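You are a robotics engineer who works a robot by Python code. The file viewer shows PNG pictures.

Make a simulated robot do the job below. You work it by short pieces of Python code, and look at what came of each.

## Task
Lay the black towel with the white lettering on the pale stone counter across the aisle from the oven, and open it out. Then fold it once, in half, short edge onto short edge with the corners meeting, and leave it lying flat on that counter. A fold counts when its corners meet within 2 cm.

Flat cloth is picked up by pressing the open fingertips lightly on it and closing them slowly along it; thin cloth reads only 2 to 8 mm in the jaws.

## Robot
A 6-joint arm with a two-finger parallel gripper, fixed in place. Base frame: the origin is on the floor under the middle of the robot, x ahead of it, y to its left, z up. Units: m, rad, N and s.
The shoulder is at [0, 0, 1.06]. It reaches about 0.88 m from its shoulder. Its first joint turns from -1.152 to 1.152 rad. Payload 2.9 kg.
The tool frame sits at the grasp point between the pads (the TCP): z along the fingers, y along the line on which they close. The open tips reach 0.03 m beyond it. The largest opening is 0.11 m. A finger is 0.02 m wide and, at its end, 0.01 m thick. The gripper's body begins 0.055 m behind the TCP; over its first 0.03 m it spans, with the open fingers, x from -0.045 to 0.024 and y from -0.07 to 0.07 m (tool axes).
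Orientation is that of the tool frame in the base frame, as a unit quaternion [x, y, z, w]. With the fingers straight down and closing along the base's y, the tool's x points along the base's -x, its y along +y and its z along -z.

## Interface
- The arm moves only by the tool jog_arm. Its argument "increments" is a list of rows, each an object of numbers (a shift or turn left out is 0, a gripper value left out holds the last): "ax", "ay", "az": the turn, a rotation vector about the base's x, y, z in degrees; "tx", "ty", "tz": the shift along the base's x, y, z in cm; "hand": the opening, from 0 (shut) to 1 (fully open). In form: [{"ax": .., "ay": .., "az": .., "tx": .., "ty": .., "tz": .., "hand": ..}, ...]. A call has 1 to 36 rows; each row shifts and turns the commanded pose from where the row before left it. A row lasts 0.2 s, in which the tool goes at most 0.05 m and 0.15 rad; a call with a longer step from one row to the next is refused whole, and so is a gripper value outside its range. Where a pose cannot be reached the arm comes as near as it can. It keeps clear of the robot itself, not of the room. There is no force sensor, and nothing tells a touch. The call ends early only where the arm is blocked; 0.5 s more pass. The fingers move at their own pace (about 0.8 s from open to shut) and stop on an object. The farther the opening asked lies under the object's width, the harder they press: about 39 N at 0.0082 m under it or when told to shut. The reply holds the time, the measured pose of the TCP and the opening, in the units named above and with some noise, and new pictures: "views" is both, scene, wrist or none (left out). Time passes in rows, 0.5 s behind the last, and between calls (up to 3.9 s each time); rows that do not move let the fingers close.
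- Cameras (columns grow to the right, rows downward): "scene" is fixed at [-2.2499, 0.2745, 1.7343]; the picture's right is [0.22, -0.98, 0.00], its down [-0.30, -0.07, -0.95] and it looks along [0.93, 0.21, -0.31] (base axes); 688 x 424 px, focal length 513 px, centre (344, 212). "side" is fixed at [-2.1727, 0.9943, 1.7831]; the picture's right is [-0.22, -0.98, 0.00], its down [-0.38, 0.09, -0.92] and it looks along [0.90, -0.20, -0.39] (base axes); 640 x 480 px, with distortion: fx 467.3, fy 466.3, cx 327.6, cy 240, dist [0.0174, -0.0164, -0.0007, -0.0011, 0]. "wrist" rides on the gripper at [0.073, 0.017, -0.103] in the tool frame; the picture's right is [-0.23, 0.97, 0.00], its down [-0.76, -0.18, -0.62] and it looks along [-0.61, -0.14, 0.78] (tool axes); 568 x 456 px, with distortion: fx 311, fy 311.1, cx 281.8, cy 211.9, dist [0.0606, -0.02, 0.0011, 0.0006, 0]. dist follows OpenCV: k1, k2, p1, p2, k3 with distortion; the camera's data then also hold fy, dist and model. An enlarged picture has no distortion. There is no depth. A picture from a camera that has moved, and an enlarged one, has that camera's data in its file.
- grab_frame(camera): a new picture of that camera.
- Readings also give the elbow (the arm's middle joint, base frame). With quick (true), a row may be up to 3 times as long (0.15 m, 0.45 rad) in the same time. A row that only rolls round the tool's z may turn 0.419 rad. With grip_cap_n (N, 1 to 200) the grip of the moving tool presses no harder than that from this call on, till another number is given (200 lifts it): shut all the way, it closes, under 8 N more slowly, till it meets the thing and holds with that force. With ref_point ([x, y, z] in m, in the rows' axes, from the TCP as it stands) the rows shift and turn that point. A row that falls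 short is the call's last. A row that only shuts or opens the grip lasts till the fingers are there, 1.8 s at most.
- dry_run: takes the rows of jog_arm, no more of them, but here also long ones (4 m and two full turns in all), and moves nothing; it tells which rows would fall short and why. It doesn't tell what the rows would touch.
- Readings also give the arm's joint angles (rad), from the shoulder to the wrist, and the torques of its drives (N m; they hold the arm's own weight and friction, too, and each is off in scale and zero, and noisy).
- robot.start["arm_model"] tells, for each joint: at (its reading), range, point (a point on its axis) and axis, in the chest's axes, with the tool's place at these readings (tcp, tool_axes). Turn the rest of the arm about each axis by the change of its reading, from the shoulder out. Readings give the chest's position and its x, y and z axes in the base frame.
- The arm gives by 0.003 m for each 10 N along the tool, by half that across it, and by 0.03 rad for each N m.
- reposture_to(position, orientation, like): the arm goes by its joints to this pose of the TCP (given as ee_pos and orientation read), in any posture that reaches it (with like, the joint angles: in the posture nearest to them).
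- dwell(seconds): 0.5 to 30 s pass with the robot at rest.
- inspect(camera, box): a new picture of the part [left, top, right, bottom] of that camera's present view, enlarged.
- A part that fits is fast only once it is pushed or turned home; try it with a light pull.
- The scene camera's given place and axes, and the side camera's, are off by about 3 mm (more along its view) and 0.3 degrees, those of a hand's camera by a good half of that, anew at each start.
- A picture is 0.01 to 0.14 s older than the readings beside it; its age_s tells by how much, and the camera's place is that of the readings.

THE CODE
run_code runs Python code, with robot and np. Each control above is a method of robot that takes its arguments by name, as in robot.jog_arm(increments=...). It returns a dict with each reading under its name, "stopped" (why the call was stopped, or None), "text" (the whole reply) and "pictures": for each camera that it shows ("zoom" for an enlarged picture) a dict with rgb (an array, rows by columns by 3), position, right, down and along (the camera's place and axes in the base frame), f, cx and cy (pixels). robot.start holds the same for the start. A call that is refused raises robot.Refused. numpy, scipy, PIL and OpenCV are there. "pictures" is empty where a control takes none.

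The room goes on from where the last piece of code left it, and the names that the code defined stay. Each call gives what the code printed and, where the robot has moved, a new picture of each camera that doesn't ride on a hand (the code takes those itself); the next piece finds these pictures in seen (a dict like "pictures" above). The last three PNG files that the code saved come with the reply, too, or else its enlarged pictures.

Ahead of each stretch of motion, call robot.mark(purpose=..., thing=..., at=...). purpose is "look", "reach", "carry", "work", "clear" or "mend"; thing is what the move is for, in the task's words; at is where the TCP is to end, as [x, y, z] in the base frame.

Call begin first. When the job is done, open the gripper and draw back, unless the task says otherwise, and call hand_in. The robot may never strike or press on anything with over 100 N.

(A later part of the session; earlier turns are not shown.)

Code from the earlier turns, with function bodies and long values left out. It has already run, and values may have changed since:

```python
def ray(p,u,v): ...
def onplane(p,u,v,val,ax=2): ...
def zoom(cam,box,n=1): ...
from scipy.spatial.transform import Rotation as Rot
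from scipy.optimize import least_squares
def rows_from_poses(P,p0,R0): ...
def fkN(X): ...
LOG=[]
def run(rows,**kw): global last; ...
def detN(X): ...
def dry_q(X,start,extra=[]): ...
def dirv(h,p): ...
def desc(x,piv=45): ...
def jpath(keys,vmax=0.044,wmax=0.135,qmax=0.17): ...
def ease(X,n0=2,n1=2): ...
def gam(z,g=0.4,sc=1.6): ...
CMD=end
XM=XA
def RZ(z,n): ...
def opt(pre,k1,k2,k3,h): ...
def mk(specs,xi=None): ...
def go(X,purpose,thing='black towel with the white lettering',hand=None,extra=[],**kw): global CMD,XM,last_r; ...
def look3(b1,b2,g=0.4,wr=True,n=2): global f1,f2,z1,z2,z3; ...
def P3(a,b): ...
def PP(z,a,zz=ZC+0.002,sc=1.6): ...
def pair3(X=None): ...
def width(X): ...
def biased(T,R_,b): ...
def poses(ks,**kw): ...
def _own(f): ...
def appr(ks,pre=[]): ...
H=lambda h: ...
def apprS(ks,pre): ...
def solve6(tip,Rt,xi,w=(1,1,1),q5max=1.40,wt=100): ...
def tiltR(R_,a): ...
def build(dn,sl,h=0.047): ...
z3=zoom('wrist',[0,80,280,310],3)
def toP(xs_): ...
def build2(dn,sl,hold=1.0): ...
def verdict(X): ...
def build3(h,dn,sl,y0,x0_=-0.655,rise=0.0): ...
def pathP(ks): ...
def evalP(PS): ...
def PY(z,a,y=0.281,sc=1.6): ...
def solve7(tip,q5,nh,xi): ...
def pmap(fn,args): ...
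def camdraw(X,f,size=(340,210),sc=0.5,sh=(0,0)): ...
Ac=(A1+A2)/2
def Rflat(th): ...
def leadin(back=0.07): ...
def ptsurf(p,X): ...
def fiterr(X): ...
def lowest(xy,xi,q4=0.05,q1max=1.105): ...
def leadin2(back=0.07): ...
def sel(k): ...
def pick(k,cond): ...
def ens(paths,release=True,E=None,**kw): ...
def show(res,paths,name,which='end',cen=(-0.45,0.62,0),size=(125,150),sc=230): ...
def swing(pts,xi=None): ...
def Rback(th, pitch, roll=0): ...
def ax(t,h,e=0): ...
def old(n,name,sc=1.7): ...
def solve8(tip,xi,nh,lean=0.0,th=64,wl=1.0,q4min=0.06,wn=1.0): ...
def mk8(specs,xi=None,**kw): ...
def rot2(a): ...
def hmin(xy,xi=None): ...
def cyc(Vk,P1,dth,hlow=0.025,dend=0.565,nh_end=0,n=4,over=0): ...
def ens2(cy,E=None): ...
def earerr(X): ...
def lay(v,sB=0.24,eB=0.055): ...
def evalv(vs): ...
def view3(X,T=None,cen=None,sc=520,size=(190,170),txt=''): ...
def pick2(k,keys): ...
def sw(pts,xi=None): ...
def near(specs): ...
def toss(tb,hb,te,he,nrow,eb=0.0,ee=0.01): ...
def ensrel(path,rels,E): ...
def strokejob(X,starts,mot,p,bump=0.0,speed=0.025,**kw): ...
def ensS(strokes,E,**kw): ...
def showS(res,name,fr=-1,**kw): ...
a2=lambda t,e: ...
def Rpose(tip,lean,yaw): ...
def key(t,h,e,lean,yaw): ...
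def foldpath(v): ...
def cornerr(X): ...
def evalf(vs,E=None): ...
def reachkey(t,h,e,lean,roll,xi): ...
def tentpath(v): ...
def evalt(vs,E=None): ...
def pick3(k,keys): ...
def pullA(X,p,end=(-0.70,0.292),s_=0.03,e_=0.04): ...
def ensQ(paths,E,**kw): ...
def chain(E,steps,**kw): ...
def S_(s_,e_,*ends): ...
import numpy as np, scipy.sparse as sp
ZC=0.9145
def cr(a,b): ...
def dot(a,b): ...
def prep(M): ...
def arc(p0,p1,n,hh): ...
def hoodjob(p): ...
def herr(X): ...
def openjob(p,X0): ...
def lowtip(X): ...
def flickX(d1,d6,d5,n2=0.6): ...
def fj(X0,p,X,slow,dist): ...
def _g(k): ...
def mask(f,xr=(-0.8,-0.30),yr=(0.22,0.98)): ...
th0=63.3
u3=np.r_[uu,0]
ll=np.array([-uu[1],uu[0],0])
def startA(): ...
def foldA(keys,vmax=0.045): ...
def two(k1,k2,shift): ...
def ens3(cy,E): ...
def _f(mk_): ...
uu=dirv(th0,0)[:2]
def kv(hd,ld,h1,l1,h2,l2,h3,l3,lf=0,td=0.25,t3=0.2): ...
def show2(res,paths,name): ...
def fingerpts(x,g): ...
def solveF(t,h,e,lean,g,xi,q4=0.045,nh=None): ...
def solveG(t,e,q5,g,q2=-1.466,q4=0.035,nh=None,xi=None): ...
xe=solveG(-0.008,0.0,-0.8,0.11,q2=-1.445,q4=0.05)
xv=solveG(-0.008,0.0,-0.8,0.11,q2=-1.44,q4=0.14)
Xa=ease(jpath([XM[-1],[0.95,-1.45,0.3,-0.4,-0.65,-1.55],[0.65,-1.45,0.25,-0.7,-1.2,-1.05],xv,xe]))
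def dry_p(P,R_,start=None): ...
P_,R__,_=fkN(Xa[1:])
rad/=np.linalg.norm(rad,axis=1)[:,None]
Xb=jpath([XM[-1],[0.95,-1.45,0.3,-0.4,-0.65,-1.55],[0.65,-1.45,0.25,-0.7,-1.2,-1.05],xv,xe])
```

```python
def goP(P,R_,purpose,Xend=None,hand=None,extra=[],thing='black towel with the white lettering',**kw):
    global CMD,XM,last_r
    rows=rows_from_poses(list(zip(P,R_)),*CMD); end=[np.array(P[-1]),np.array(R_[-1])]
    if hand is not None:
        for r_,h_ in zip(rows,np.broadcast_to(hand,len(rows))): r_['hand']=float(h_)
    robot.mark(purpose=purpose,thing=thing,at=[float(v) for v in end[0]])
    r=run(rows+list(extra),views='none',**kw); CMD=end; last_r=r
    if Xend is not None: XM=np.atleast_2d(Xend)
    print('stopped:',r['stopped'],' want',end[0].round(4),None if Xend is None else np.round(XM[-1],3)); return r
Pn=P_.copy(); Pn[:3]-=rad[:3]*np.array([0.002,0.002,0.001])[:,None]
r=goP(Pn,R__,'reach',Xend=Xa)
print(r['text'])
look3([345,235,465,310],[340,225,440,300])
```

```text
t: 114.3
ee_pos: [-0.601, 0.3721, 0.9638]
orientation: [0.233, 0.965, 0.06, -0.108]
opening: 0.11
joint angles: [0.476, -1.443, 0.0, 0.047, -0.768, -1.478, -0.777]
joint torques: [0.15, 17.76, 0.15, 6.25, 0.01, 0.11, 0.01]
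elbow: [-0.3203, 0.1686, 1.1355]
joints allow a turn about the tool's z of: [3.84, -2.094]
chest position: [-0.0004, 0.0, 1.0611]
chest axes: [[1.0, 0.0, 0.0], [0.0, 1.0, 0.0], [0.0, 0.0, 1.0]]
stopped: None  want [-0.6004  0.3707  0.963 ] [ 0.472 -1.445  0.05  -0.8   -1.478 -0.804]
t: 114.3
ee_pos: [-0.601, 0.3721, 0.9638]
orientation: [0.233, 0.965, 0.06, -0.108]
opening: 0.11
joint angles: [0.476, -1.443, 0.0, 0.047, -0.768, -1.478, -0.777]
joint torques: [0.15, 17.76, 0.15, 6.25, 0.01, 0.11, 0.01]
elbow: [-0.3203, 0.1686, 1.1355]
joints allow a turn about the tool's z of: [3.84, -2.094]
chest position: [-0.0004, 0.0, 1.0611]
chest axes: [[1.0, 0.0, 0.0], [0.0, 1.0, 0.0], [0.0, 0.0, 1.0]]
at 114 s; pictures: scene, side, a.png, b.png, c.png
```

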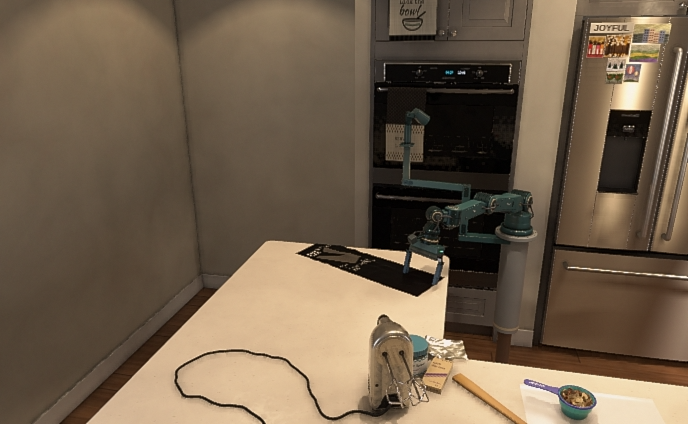

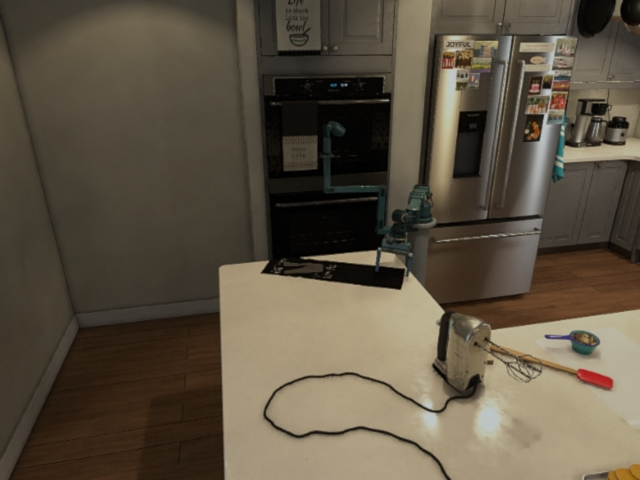

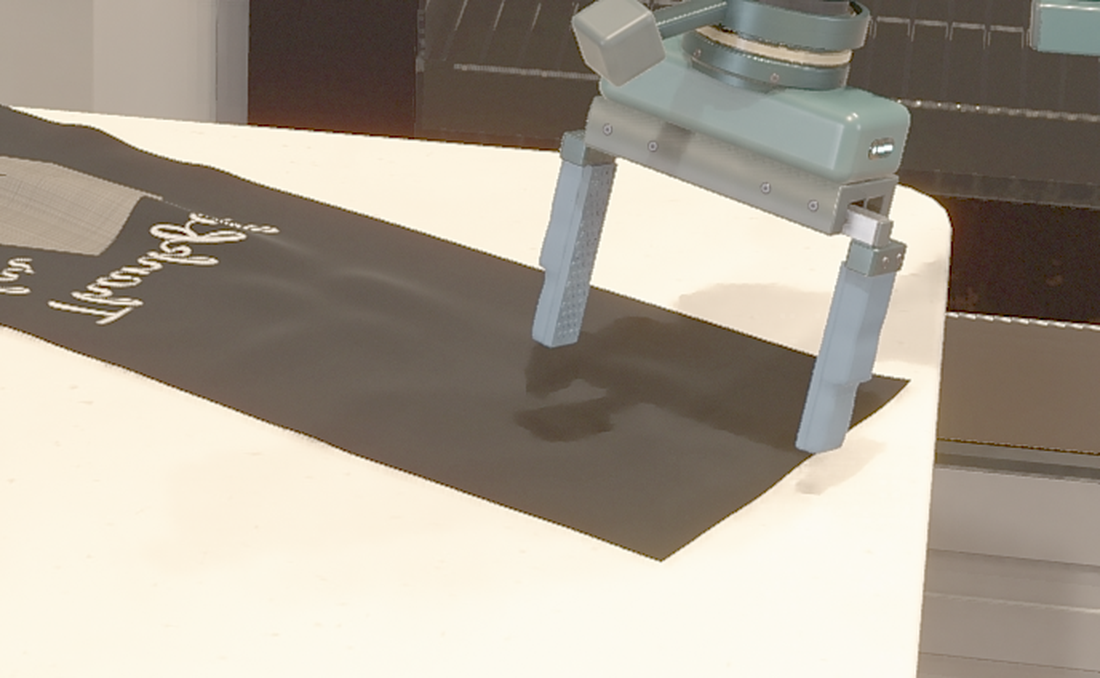

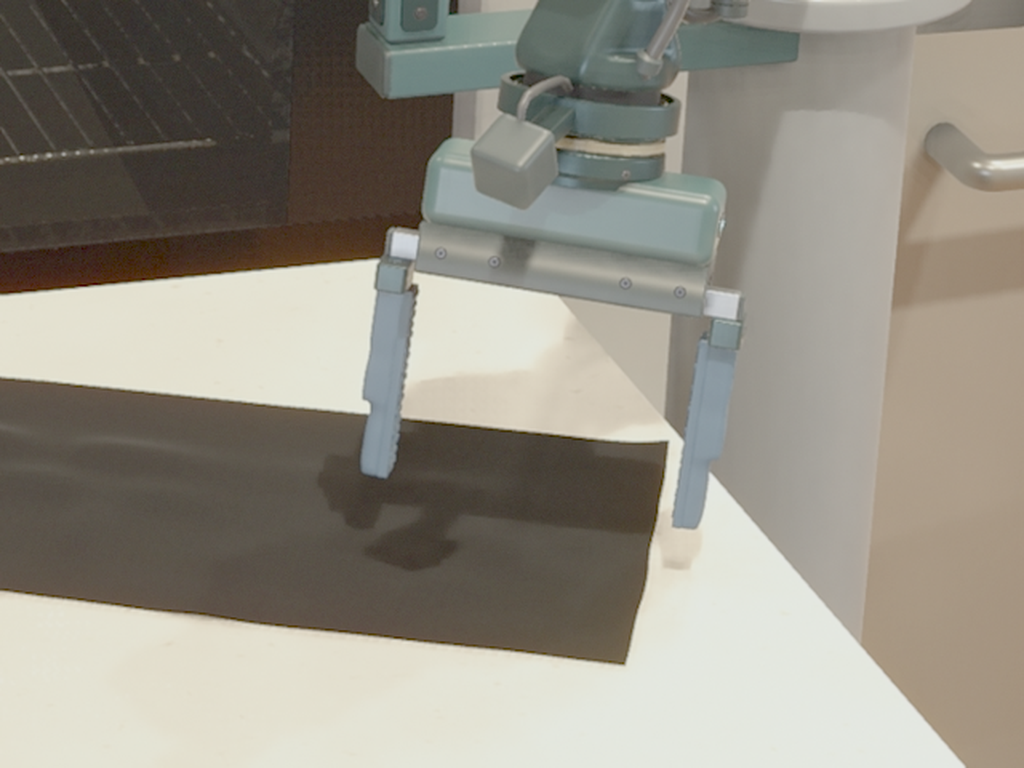

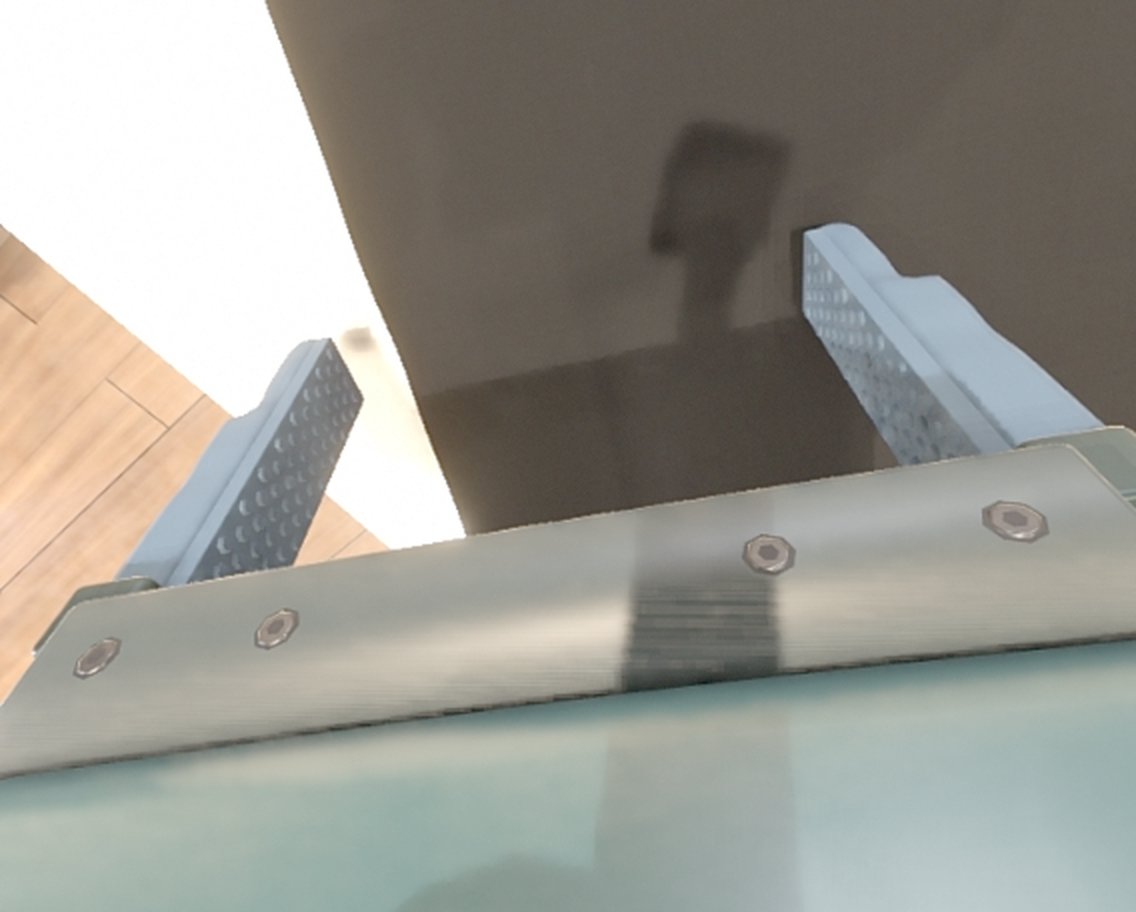

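```python
def te(p): 
    p=np.atleast_2d(p); d=p[:,:2]-Ac; return np.c_[d@uu,-(d@ll[:2]),p[:,2]-ZC]
def meas(r=None):
    r=r or last_r; R_=Rot.from_quat(r['orientation']).as_matrix(); return np.array(r['ee_pos']),R_
def fing(r=None,g=None):
    r=r or last_r; p,R_=meas(r); g=r['opening'] if g is None else g; T=p+0.03*R_[:,2]
    o=np.array([T-g/2*R_[:,1]+a*R_[:,0] for a in (-0.009,0.009)]+[T-(g/2+0.007)*R_[:,1]-0.009*R_[:,0]]+[T+g/2*R_[:,1]+a*R_[:,0] for a in (-0.009,0.009)]); return te(o)
print((1e3*fing()).round(1))
g_=z3['rgb'].astype(float).mean(2)
E_=[]
for v in range(5,260,15):
    row=g_[v]; u0=int(133+ (232-133)*v/265); seg=row[u0-18:u0+18]; th_=(seg[:4].mean()+seg[-4:].mean())/2; i=np.where(seg<th_)[0][0]; u=u0-18+i-1+(seg[i-1]-th_)/(seg[i-1]-seg[i])
    E_.append(onplane(z3,u,v,ZC+0.001))
print((1e3*te(np.array(E_))).round(1))
# fingertip corners in wrist image
for px in [(330,338),(364,398)]: 
    o,d=ray(z3,(px[0]+.5)/2-.5,(px[1]+.5)/2-.5); p,R_=meas(); n=R_[:,1]; s_=(-0.055-(o-p)@n)/(d@n); print('pad corner in tool',(R_.T@(o+s_*d-p)).round(4))
print(P3((661,560),(626,663)),P3((909,380),(667,441)))
print(te(P3((661,560),(626,663))[0]),te(P3((909,380),(667,441))[0]))
print('tip',te(P3((806,449),(673,526))[0]),te(P3((536,339),(363,471))[0]))
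```

```text
[[ -7.    7.7  14.5]
 [ -7.   -9.8  18.7]
 [-14.    7.5  14. ]
 [102.7   9.4  21.7]
 [102.7  -8.1  25.9]]
[[  0.  -78.6   1. ]
 [  0.  -72.9   1. ]
 [ -0.1 -67.1   1. ]
 [ -0.1 -60.9   1. ]
 [  0.  -54.5   1. ]
 [ -0.2 -47.9   1. ]
 [ -0.5 -41.1   1. ]
 [ -0.9 -33.9   1. ]
 [ -1.  -26.4   1. ]
 [ -0.8 -18.5   1. ]
 [ -0.6 -10.3   1. ]
 [  0.   -1.5   1. ]
 [  0.2   7.5   1. ]
 [ -0.2  16.8   1. ]
 [ -0.5  26.5   1. ]
 [ -0.1  36.8   1. ]
 [  0.2  47.6   1. ]]
pad corner in tool [ 0.0103 -0.055   0.0271]
pad corner in tool [-0.0084 -0.055   0.0277]
(array([-0.7111,  0.3758,  0.9167]), 0.0001) (array([-0.5416,  0.2928,  0.9177]), 0.0001)
[[-0.0004 -0.0932  0.0022]] [[0.0017 0.0955 0.0032]]
tip [[-0.009  -0.0044  0.0156]] [[ 0.1121 -0.0059  0.0257]]
at 114 s; pictures: none, as the robot has not moved
```

```python
def solveO(t,h,e=-0.002,q5=-0.8,g=0.11,q4=0.045,nh=None):
    """outer pad: tip line centre at (t,e); its low corner h above the counter"""
    p=ax(t,0,e); nh=th0 if nh is None else nh
    def f(v):
        x=np.array([v[0],v[3],q4,q5,v[1],v[2]]); pad,lo,_,R_=fingerpts(x,g); return np.r_[10*(pad[:2]-p[:2]),R_[:,0]@dirv(nh,0),10*(lo-ZC-h)]
    v=least_squares(f,[0.5+0.2*q5,-1.5,q5-0.05,-1.45],xtol=1e-12,ftol=1e-12).x; return np.array([v[0],v[3],q4,q5,v[1],v[2]])
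for t_,h_ in [(-0.006,0.006),(-0.005,-0.0015),(0.006,-0.001),(0.012,0.012),(0.03,0.018)]:
    x=solveO(t_,h_); print(t_,h_,desc(x,0),x[1].round(4),(1e3*(fingerpts(x,0.11)[2]-ZC)).round(1))
Xd=np.array([solveO(-0.007,0.008),solveO(-0.006,0.003),solveO(-0.005,0.0),solveO(-0.005,-0.0015)])
print(dry_q(Xd,CMD))
```

```text
-0.006 0.006 tip [-0.607  0.378  0.928] h 0.013 z(134, -75) n(62, 5) d(134, -75) q[ 0.47 -1.45  0.04 -0.8  -1.45 -0.8 ] det 6.1 -1.4529 15.5
-0.005 -0.0015 tip [-0.606  0.379  0.921] h 0.006 z(132, -75) n(62, 5) d(132, -75) q[ 0.47 -1.46  0.04 -0.8  -1.45 -0.8 ] det 6.0 -1.4636 8.7
0.006 -0.001 tip [-0.601  0.389  0.922] h 0.007 z(131, -75) n(62, 5) d(131, -75) q[ 0.48 -1.46  0.04 -0.8  -1.44 -0.81] det 5.9 -1.4627 10.0
0.012 0.012 tip [-0.598  0.394  0.934] h 0.020 z(133, -75) n(62, 5) d(133, -75) q[ 0.49 -1.44  0.04 -0.8  -1.45 -0.82] det 6.0 -1.4439 22.5
0.03 0.018 tip [-0.59   0.41   0.941] h 0.027 z(132, -74) n(62, 6) d(132, -74) q[ 0.52 -1.44  0.04 -0.8  -1.45 -0.85] det 6.0 -1.435 29.7
every row is in reach
at 114 s; pictures: scene, side
```

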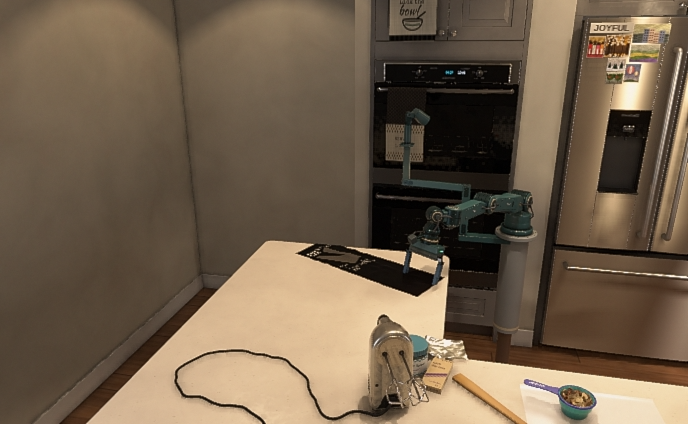

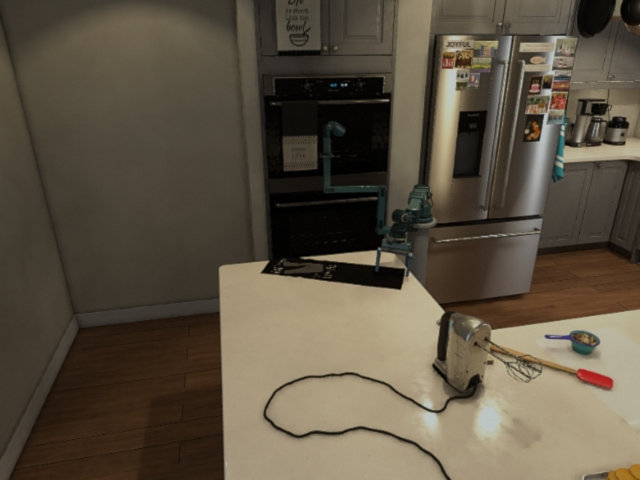

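```python
r=go(Xd,'reach'); print((1e3*fing()).round(1))
def wz(box=[120,110,280,250],n=2,g=0.6,name='c.png'):
    global z4
    z4=zoom('wrist',box,n); gam(z4,g).save(name)
look3([400,255,460,300],[375,255,425,295],wr=False); wz()
```

```text
t: 115.9
ee_pos: [-0.6012, 0.3751, 0.9523]
orientation: [0.235, 0.964, 0.072, -0.105]
opening: 0.11
joint angles: [0.473, -1.45, 0.0, 0.019, -0.75, -1.438, -0.75]
joint torques: [0.41, 17.7, 0.17, 6.29, -0.03, 0.11, -0.02]
elbow: [-0.3193, 0.1635, 1.1329]
joints allow a turn about the tool's z of: [3.665, -2.094]
chest position: [-0.0004, 0.0, 1.0611]
chest axes: [[1.0, 0.0, 0.0], [0.0, 1.0, 0.0], [0.0, 0.0, 1.0]]
stopped: None  want [-0.601   0.3735  0.9496] [ 0.469 -1.464  0.045 -0.8   -1.446 -0.799]
[[ -3.6   5.8   1.7]
 [ -3.6 -11.7   6. ]
 [-10.6   5.6   1.1]
 [105.9   8.3  11.6]
 [105.9  -9.2  15.8]]
at 116 s; pictures: scene, side, a.png, b.png, c.png
```

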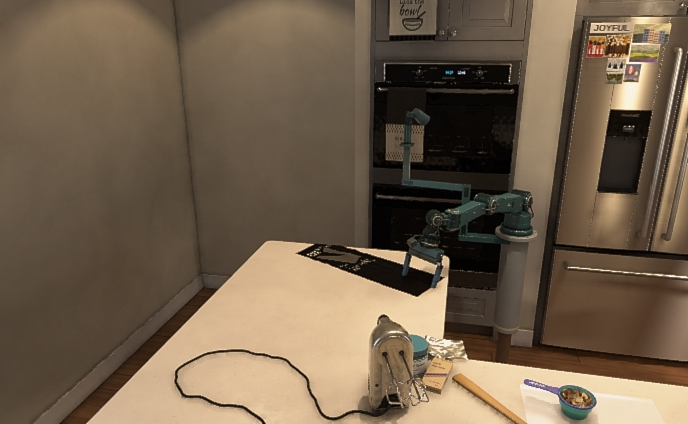

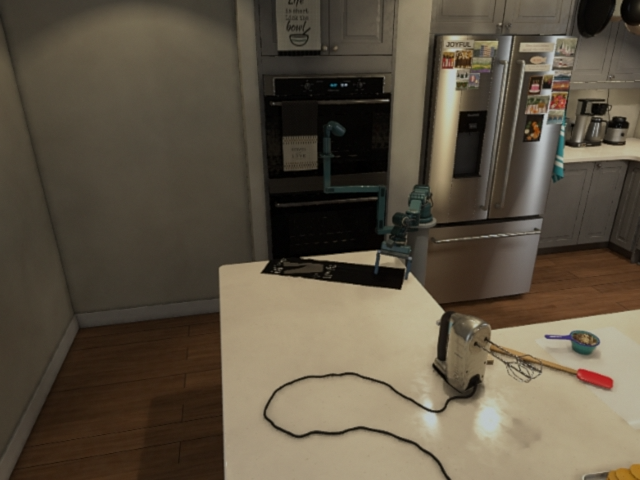

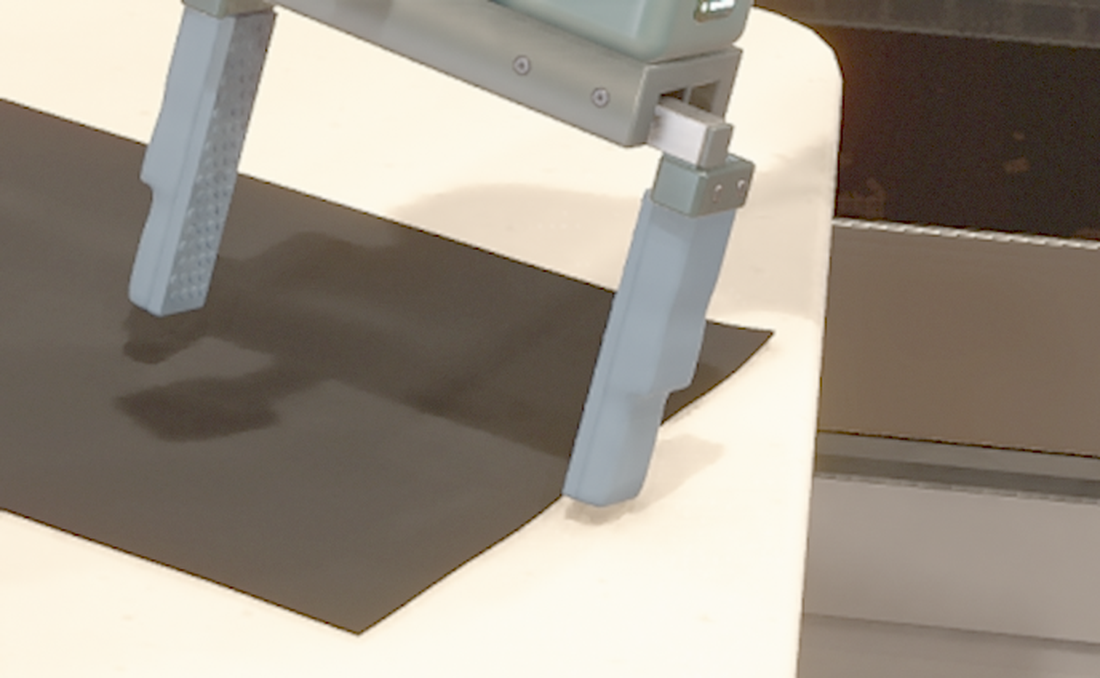

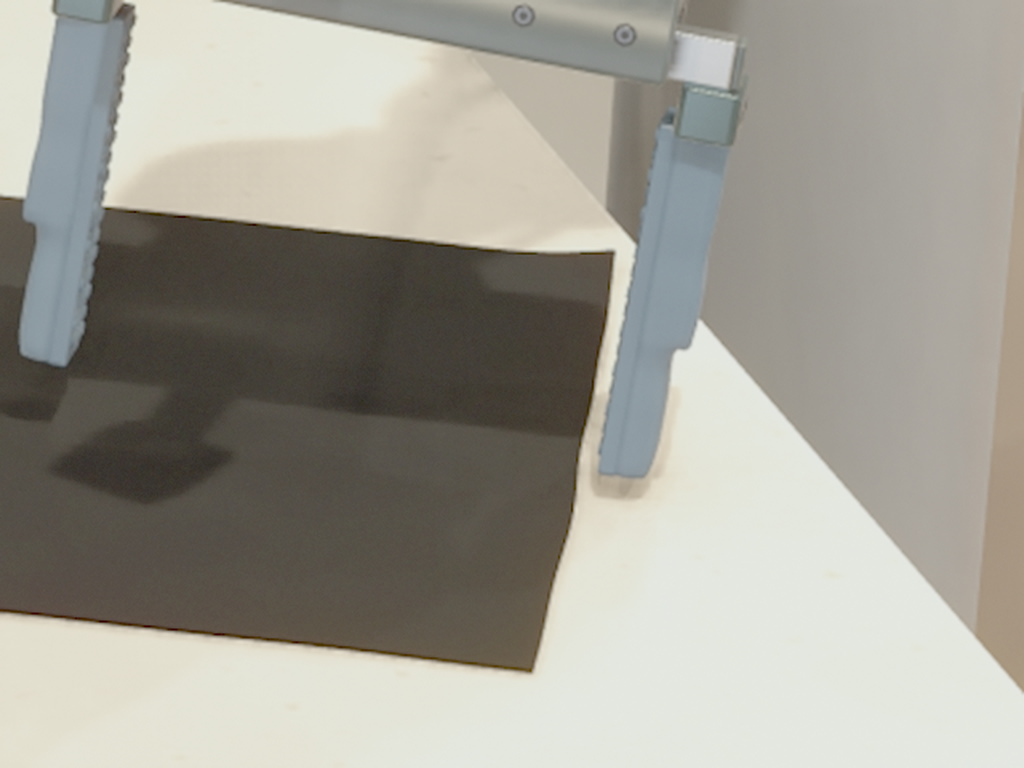

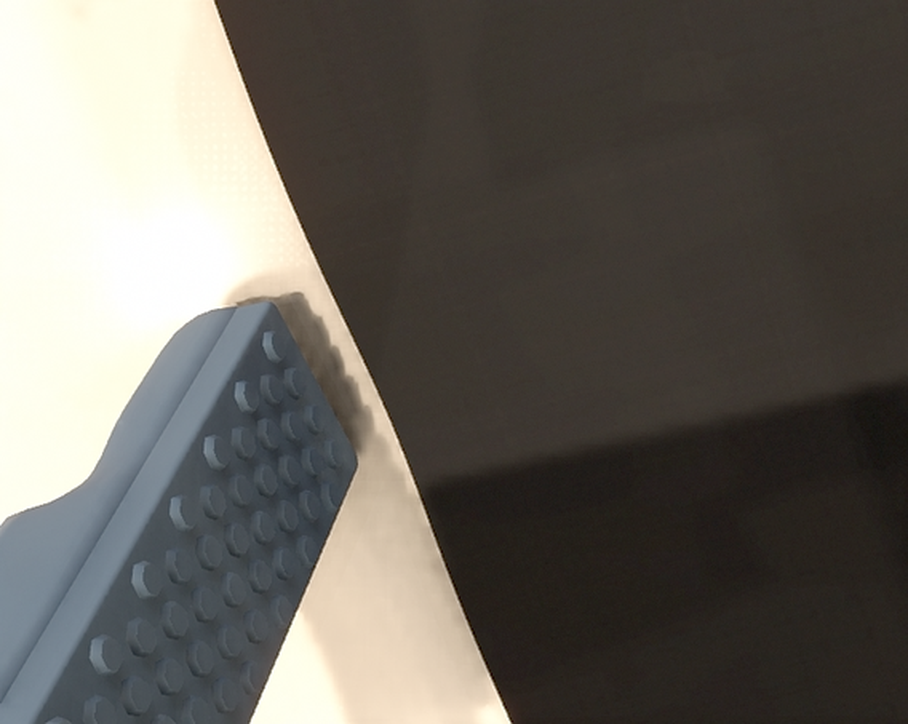

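```python
r2=robot.grab_frame(camera='wrist'); print(r2['text']); print(r2.keys())
am=robot.start['arm_model']; print(am)
for L in LOG[-12:]:
    q=L[2].get('joint_angles') or L[2].get('joint angles'); print(L[2]['t'] if 't' in L[2] else None, q, L[2]['ee_pos'])
```

```text
taken
dict_keys(['stopped', 'text', 'taken', 'pictures'])
{'at': [-0.02042, 0.08831, 0.0, 1.38876, -0.00035, 1.664, 0.02059], 'range': [[-1.11701, 1.11701], [-1.46608, 2.05949], [0.0, 0.0], [0.03491, 2.56563], [-1.46608, 1.46608], [-2.00713, 2.00713], [-3.00197, 3.00197]], 'point': [[0.0, 0.0, -0.119], [0.0, 0.0, 0.0], [0.0097, 0.0002, 0.1097], [0.0613, 0.0012, 0.3632], [0.3096, 0.0063, 0.4158], [0.37, 0.0076, 0.4214], [0.37, 0.0076, 0.3554]], 'axis': [[0.0, 0.0, -1.0], [-0.0204, 0.9998, 0.0], [0.0, 0.0, 0.0], [-0.0204, 0.9998, 0.0], [0.0936, 0.0019, -0.9956], [-0.0207, 0.9998, 0.0], [0.0006, 0.0, -1.0]], 'slides': [False, False, False, False, False, False, False], 'tcp': [0.3701, 0.0076, 0.2204], 'tool_axes': [[-1.0, -0.0001, -0.0006], [-0.0001, 1.0, 0.0], [0.0006, 0.0, -1.0]]}
54.1 [-0.077, -1.253, 0.0, 0.819, -1.22, -0.227, -2.63] [-0.5679, 0.1978, 1.4792]
62.1 [-0.058, -1.386, 0.0, 0.098, -1.391, -0.871, -1.951] [-0.6901, 0.148, 1.0601]
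72.8 [0.36, -1.464, 0.0, 0.07, -0.878, -0.862, -1.707] [-0.6615, 0.4065, 1.0143]
78.0 [0.019, -1.403, 0.0, 0.021, -1.367, -1.061, -1.758] [-0.6718, 0.1678, 1.002]
89.1 [0.412, -1.478, 0.0, 0.106, -0.422, -0.909, -1.398] [-0.7134, 0.3933, 1.0213]
94.8 [0.024, -1.417, 0.0, 0.056, -1.4, -1.07, -1.799] [-0.6697, 0.1716, 1.0025]
98.0 [0.286, -1.475, 0.0, 0.099, -0.935, -0.312, -1.47] [-0.6864, 0.4132, 1.1123]
104.4 [1.028, -1.456, 0.0, 0.054, -0.215, -0.667, -1.686] [-0.3972, 0.7489, 1.0584]
107.1 [1.028, -1.457, 0.0, 0.056, -0.216, -0.665, -1.684] [-0.3974, 0.749, 1.0584]
109.4 [1.066, -1.44, 0.0, 0.148, -0.223, -0.229, -1.702] [-0.3695, 0.7822, 1.203]
114.3 [0.476, -1.443, 0.0, 0.047, -0.768, -1.478, -0.777] [-0.601, 0.3721, 0.9638]
115.9 [0.473, -1.45, 0.0, 0.019, -0.75, -1.438, -0.75] [-0.6012, 0.3751, 0.9523]
at 116 s; pictures: none, as the robot has not moved
```

```python
for L in LOG[-8:]:
    q=np.array(L[2]['joint_angles'])[[0,1,3,4,5,6]]; p,R_,_=fkN(q[None]); pm=np.array(L[2]['ee_pos']); Rm=Rot.from_quat(L[2]['orientation']).as_matrix()
    f=lambda x:(lambda o: np.r_[o[0][0]-pm,0.1*Rot.from_matrix(o[1][0]@Rm.T).as_rotvec()])(fkN(x[None]))
    xs=least_squares(f,q+np.array([0,0,0.02,0,0,0]),xtol=1e-12,ftol=1e-12); 
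    print(q,'FK-meas mm',(1e3*(p[0]-pm)).round(1),'rot',Rot.from_matrix(R_[0]@Rm.T).as_rotvec().round(3),'IKmeas',xs.x.round(3),np.abs(xs.fun).max().round(4))
pm,Rm=meas(); print('meas-cmd',(1e3*(pm-CMD[0])).round(1),Rot.from_matrix(Rm@CMD[1].T).as_rotvec().round(4))
for d in [dict(tz=-0.3),dict(tz=-0.5),dict(tz=-0.8),dict(tz=-0.3,tx=0.2,ty=-0.12)]:
    print(d,robot.dry_run(increments=[d])['text'])
```

```text
Traceback (most recent call last):
  File "code195", line 2, in <module>
    q=np.array(L[2]['joint_angles'])[[0,1,3,4,5,6]]; p,R_,_=fkN(q[None]); pm=np.array(L[2]['ee_pos']); Rm=Rot.from_quat(L[2]['orientation']).as_matrix()
               ~~~~^^^^^^^^^^^^^^^^
KeyError: 'joint_angles'
at 116 s; pictures: none, as the robot has not moved
```

```python
for L in LOG[-8:]:
    q=np.array(L[2]['joint angles'])[[0,1,3,4,5,6]]; p,R_,_=fkN(q[None]); pm=np.array(L[2]['ee_pos']); Rm=Rot.from_quat(L[2]['orientation']).as_matrix()
    f=lambda x:(lambda o: np.r_[o[0][0]-pm,0.1*Rot.from_matrix(o[1][0]@Rm.T).as_rotvec()])(fkN(x[None]))
    xs=least_squares(f,q+np.array([0,0,0.02,0,0,0]),xtol=1e-12,ftol=1e-12); 
    print(q,'FK-meas mm',(1e3*(p[0]-pm)).round(1),'rot',Rot.from_matrix(R_[0]@Rm.T).as_rotvec().round(3),'IKmeas',xs.x.round(3),np.abs(xs.fun).max().round(4),L[2]['joint torques'])
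pm,Rm=meas(); print('meas-cmd',(1e3*(pm-CMD[0])).round(1),Rot.from_matrix(Rm@CMD[1].T).as_rotvec().round(4))
for d in [dict(tz=-0.3),dict(tz=-0.5),dict(tz=-0.8),dict(tz=-0.3,tx=0.2,ty=-0.12)]:
    print(d,robot.dry_run(increments=[d])['text'])
```

```text
[ 0.412 -1.478  0.106 -0.422 -0.909 -1.398] FK-meas mm [-0.3  1.   0.7] rot [-0.    -0.     0.002] IKmeas [ 0.412 -1.448  0.039 -0.406 -0.874 -1.374] 0.0 [0.17, 18.76, 0.16, 7.11, 0.0, 0.94, -0.05]
[ 0.024 -1.417  0.056 -1.4   -1.07  -1.799] FK-meas mm [-0.3 -0.5 -0.3] rot [-0.001  0.001 -0.002] IKmeas [ 0.025 -1.42   0.063 -1.407 -1.07  -1.811] 0.0 [0.43, 17.39, 0.11, 6.01, 0.17, 0.51, 0.02]
[ 0.286 -1.475  0.099 -0.935 -0.312 -1.47 ] FK-meas mm [ 0.6 -0.2  0.5] rot [ 0.002 -0.001 -0.001] IKmeas [ 0.286 -1.491  0.134 -0.937 -0.324 -1.484] 0.0001 [0.4, 19.03, 0.13, 6.18, 0.24, 1.16, 0.09]
[ 1.028 -1.456  0.054 -0.215 -0.667 -1.686] FK-meas mm [ 0.  -0.1 -0.4] rot [-0.002 -0.002 -0.   ] IKmeas [ 1.028 -1.45   0.042 -0.212 -0.658 -1.682] 0.0 [0.54, 19.05, 0.15, 7.17, -0.05, 0.8, 0.02]
[ 1.028 -1.457  0.056 -0.216 -0.665 -1.684] FK-meas mm [0.3 0.2 0. ] rot [ 0.001 -0.003  0.   ] IKmeas [ 1.028 -1.453  0.048 -0.214 -0.66  -1.679] 0.0 [0.44, 19.07, 0.13, 6.91, 0.02, 0.89, 0.06]
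[ 1.066 -1.44   0.148 -0.223 -0.229 -1.702] FK-meas mm [1.5 1.2 0.1] rot [-0.001 -0.001 -0.001] IKmeas [ 1.063 -1.416  0.094 -0.223 -0.199 -1.695] 0.0 [0.17, 18.73, 0.08, 7.19, -0.01, 0.97, 0.02]
[ 0.476 -1.443  0.047 -0.768 -1.478 -0.777] FK-meas mm [-0.2 -0.1 -0.1] rot [0.001 0.002 0.001] IKmeas [ 0.477 -1.439  0.038 -0.753 -1.476 -0.762] 0.0 [0.15, 17.76, 0.15, 6.25, 0.01, 0.11, 0.01]
[ 0.473 -1.45   0.019 -0.75  -1.438 -0.75 ] FK-meas mm [ 0.  -0.6 -1.2] rot [-0.001 -0.001 -0.001] IKmeas [ 0.474 -1.447  0.017 -0.744 -1.437 -0.747] 0.0 [0.41, 17.7, 0.17, 6.29, -0.03, 0.11, -0.02]
meas-cmd [-0.2  1.6  2.7] [ 0.0013 -0.0016 -0.0016]
{'tz': -0.3} would fall short: row 1 (row 1: joint 2, 3 at its end (1 is at the shoulder); short by 0.003 m and 0.0 rad; no clear posture reaches the last pose from here)
{'tz': -0.5} would fall short: row 1 (row 1: joint 2, 3 at its end (1 is at the shoulder); short by 0.005 m and 0.0 rad; no clear posture reaches the last pose from here)
{'tz': -0.8} would fall short: row 1 (row 1: joint 2, 3 at its end (1 is at the shoulder); short by 0.008 m and 0.0 rad; no clear posture reaches the last pose from here)
{'tz': -0.3, 'tx': 0.2, 'ty': -0.12} would fall short: row 1 (row 1: joint 2, 3 at its end (1 is at the shoulder); short by 0.004 m and 0.0 rad; no clear posture reaches the last pose from here)
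at 116 s; pictures: scene, side
```

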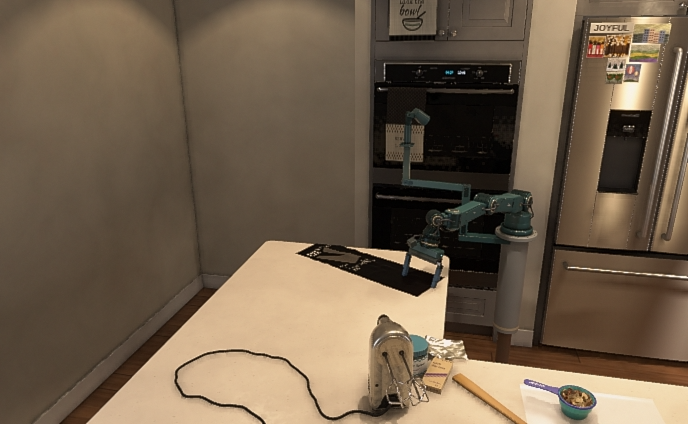

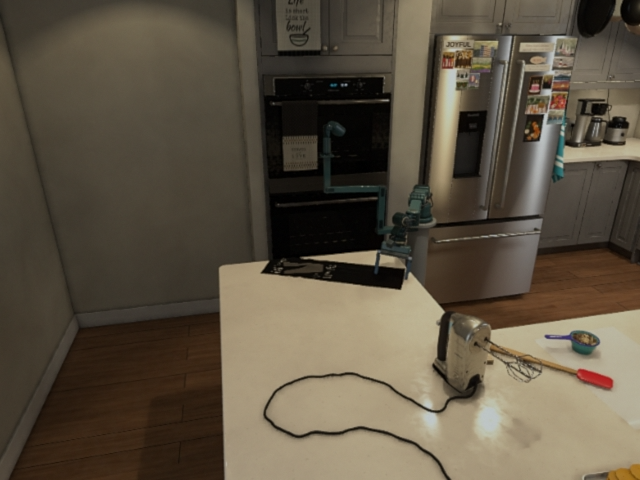

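```python
import re
def short(txt):
    m=re.search(r'short by ([\d.]+) m and ([\d.]+) rad',txt); return (float(m.group(1)),float(m.group(2))) if m else 0
for q5 in (-0.6,-0.8,-0.95,-1.1):
    o=[]
    for h_ in (-0.002,-0.004,-0.006,-0.008,-0.012,-0.016):
        x=solveO(-0.005,h_,q5=q5,q4=0.035); o.append((h_,round(x[1],4),short(dry_q(x[None],CMD))))
    print(q5,o)
for tz in (0.1,0,-0.1,-0.2,-0.25): print(tz,robot.dry_run(increments=[dict(tz=tz)])['text'])
```

```text
-0.6 [(-0.002, np.float64(-1.4622), 0), (-0.004, np.float64(-1.4651), (0.005, 0.035)), (-0.006, np.float64(-1.4679), (0.007, 0.035)), (-0.008, np.float64(-1.4708), (0.009, 0.052)), (-0.012, np.float64(-1.4765), (0.013, 0.052)), (-0.016, np.float64(-1.4822), (0.017, 0.052))]
-0.8 [(-0.002, np.float64(-1.4596), 0), (-0.004, np.float64(-1.4624), 0), (-0.006, np.float64(-1.4653), (0.004, 0.017)), (-0.008, np.float64(-1.4682), (0.006, 0.017)), (-0.012, np.float64(-1.4739), (0.01, 0.017)), (-0.016, np.float64(-1.4797), (0.014, 0.017))]
-0.95 [(-0.002, np.float64(-1.4573), 0), (-0.004, np.float64(-1.4602), 0), (-0.006, np.float64(-1.4631), 0), (-0.008, np.float64(-1.466), (0.004, 0.052)), (-0.012, np.float64(-1.4719), (0.008, 0.07)), (-0.016, np.float64(-1.4777), (0.011, 0.07))]
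-1.1 [(-0.002, np.float64(-1.4559), 0), (-0.004, np.float64(-1.4589), 0), (-0.006, np.float64(-1.4619), 0), (-0.008, np.float64(-1.4649), (0.003, 0.07)), (-0.012, np.float64(-1.4709), (0.006, 0.087)), (-0.016, np.float64(-1.4769), (0.009, 0.157))]
0.1 every row is in reach
0 every row is in reach
-0.1 every row is in reach
-0.2 every row is in reach
-0.25 every row is in reach
at 116 s; pictures: scene, side
```

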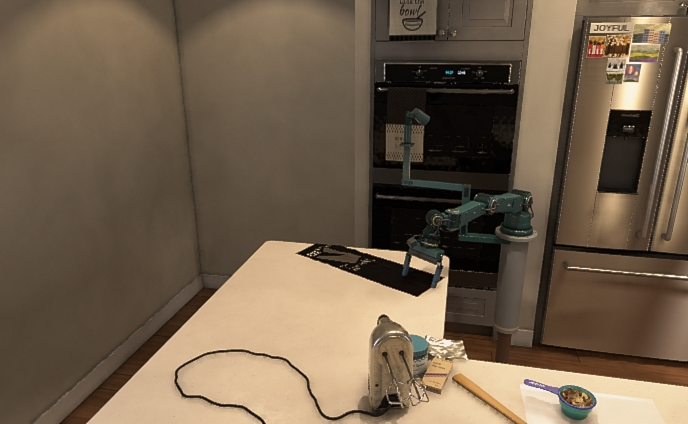

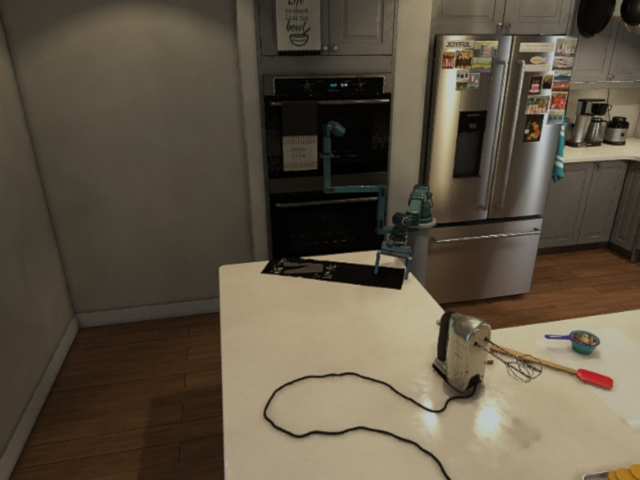

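```python
Xd=np.array([solveO(-0.0055,-0.0025,e=-0.001,q5=-0.87,q4=0.045),solveO(-0.006,-0.0038,e=0.0005,q5=-0.95,q4=0.043),solveO(-0.006,-0.0045,e=0.001,q5=-0.99,q4=0.042)])
for x in Xd: print(desc(x,0),x[1].round(4))
t_=dry_q(Xd,CMD); print(t_)
if t_.startswith('every'):
    r=go(Xd,'reach'); print((1e3*fing()).round(1)); pm,Rm=meas(); print('meas-cmd',(1e3*(pm-CMD[0])).round(1),Rot.from_matrix(Rm@CMD[1].T).as_rotvec().round(4))
    look3([400,255,460,300],[375,255,425,295],wr=False); wz()
```

```text
tip [-0.605  0.378  0.921] h 0.006 z(129, -75) n(62, 6) d(129, -75) q[ 0.46 -1.46  0.04 -0.87 -1.43 -0.86] det 6.8 -1.4639
tip [-0.604  0.377  0.921] h 0.006 z(125, -74) n(61, 7) d(125, -74) q[ 0.44 -1.46  0.04 -0.95 -1.4  -0.92] det 7.5 -1.4634
tip [-0.603  0.376  0.921] h 0.007 z(123, -73) n(61, 8) d(123, -73) q[ 0.44 -1.46  0.04 -0.99 -1.38 -0.95] det 7.8 -1.4633
every row is in reach
t: 116.7
ee_pos: [-0.5998, 0.3694, 0.9545]
orientation: [0.239, 0.959, 0.1, -0.11]
opening: 0.1098
joint angles: [0.44, -1.452, 0.0, 0.031, -0.96, -1.384, -0.922]
joint torques: [-0.55, 15.44, 0.15, 3.98, -0.01, -0.35, -0.17]
elbow: [-0.3278, 0.1556, 1.1321]
joints allow a turn about the tool's z of: [3.84, -1.92]
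chest position: [-0.0004, 0.0, 1.0611]
chest axes: [[1.0, 0.0, 0.0], [0.0, 1.0, 0.0], [0.0, 0.0, 1.0]]
stopped: None  want [-0.5985  0.3688  0.9498] [ 0.435 -1.463  0.042 -0.99  -1.384 -0.952]
[[ -6.1   7.9   1.3]
 [ -6.   -9.5   6. ]
 [-13.    7.6   0.4]
 [102.6  12.4  16.6]
 [102.6  -5.   21.3]]
meas-cmd [-1.3  0.6  4.7] [-0.0004  0.0057 -0.0026]
at 117 s; pictures: scene, side, a.png, b.png, c.png
```

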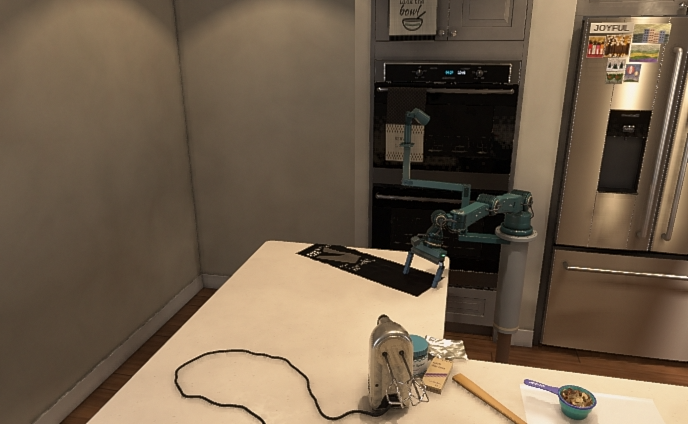

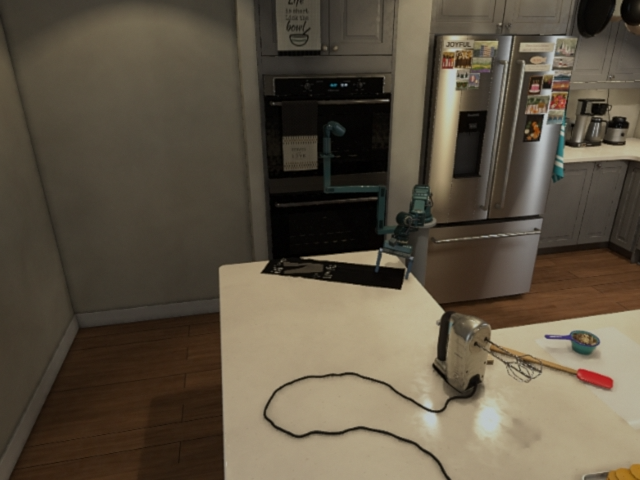

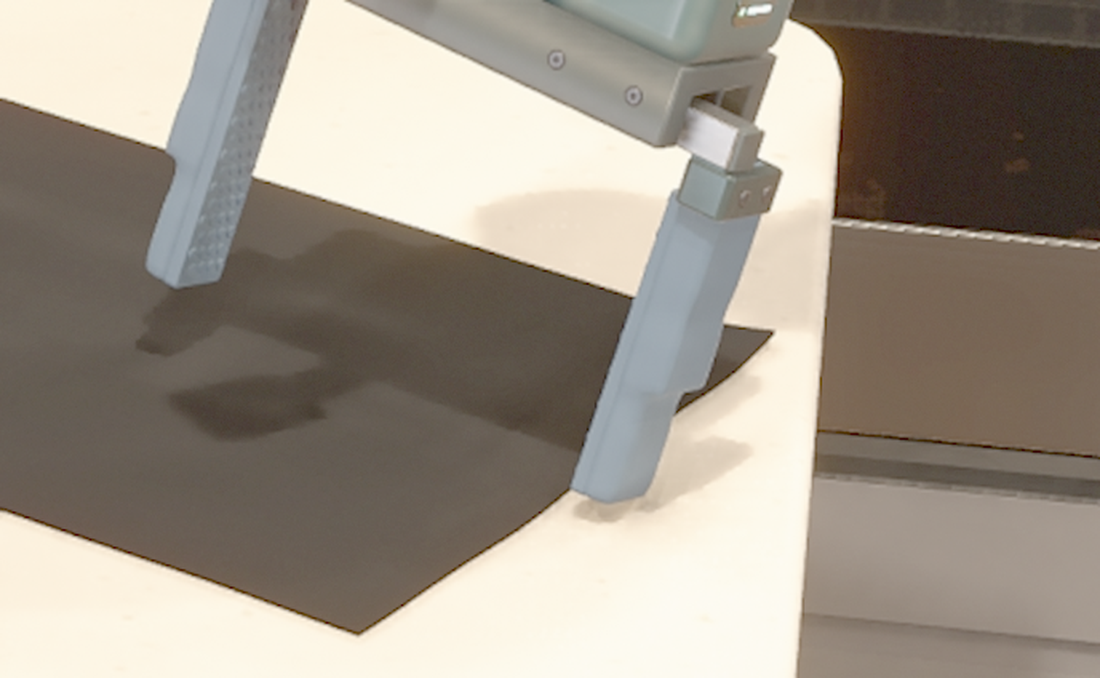

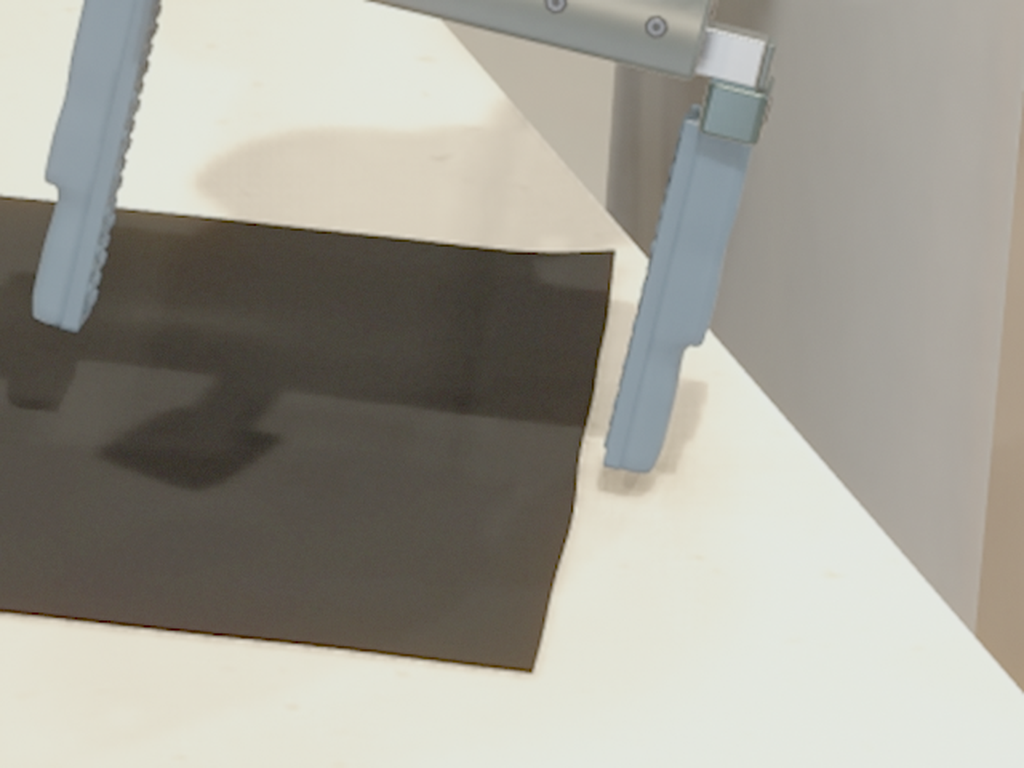

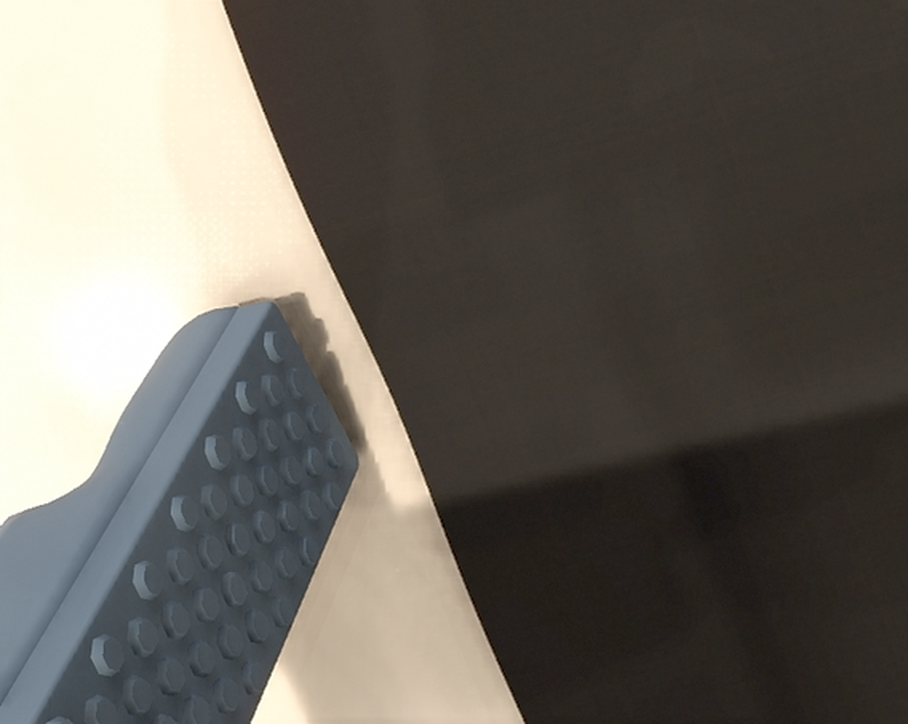

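```python
Xd=np.array([solveO(t_,-0.0035,e=0.001,q5=-0.98,q4=0.042) for t_ in (-0.002,0.002,0.0055,0.008)])
t_=dry_q(Xd,CMD); print(t_)
def chk(b1=[400,255,460,300],b2=[375,255,425,295],wb=[100,60,340,270]):
    print((1e3*fing()).round(1)); pm,Rm=meas(); print('meas-cmd',(1e3*(pm-CMD[0])).round(1),Rot.from_matrix(Rm@CMD[1].T).as_rotvec().round(4))
    look3(b1,b2,wr=False); wz(wb)
if t_.startswith('every'):
    r=go(Xd,'reach'); chk()
```

```text
every row is in reach
t: 118.0
ee_pos: [-0.5941, 0.3796, 0.9543]
orientation: [0.237, 0.961, 0.096, -0.109]
opening: 0.1099
joint angles: [0.459, -1.457, 0.0, 0.044, -0.951, -1.398, -0.937]
joint torques: [2.94, 15.07, 0.14, 4.86, -0.14, 0.77, -0.1]
elbow: [-0.3235, 0.1625, 1.1309]
joints allow a turn about the tool's z of: [3.84, -1.92]
chest position: [-0.0004, -0.0001, 1.0611]
chest axes: [[1.0, 0.0, 0.0], [0.0, 1.0, 0.0001], [0.0, -0.0001, 1.0]]
stopped: None  want [-0.5922  0.381   0.9511] [ 0.455 -1.462  0.042 -0.98  -1.382 -0.961]
[[  5.3   8.9   1.5]
 [  5.3  -8.5   6.1]
 [ -1.6   8.6   0.5]
 [114.2  12.7  16.1]
 [114.2  -4.7  20.7]]
meas-cmd [-1.9 -1.4  3.2] [-0.0143  0.006   0.0044]
at 118 s; pictures: scene, side, a.png, b.png, c.png
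```

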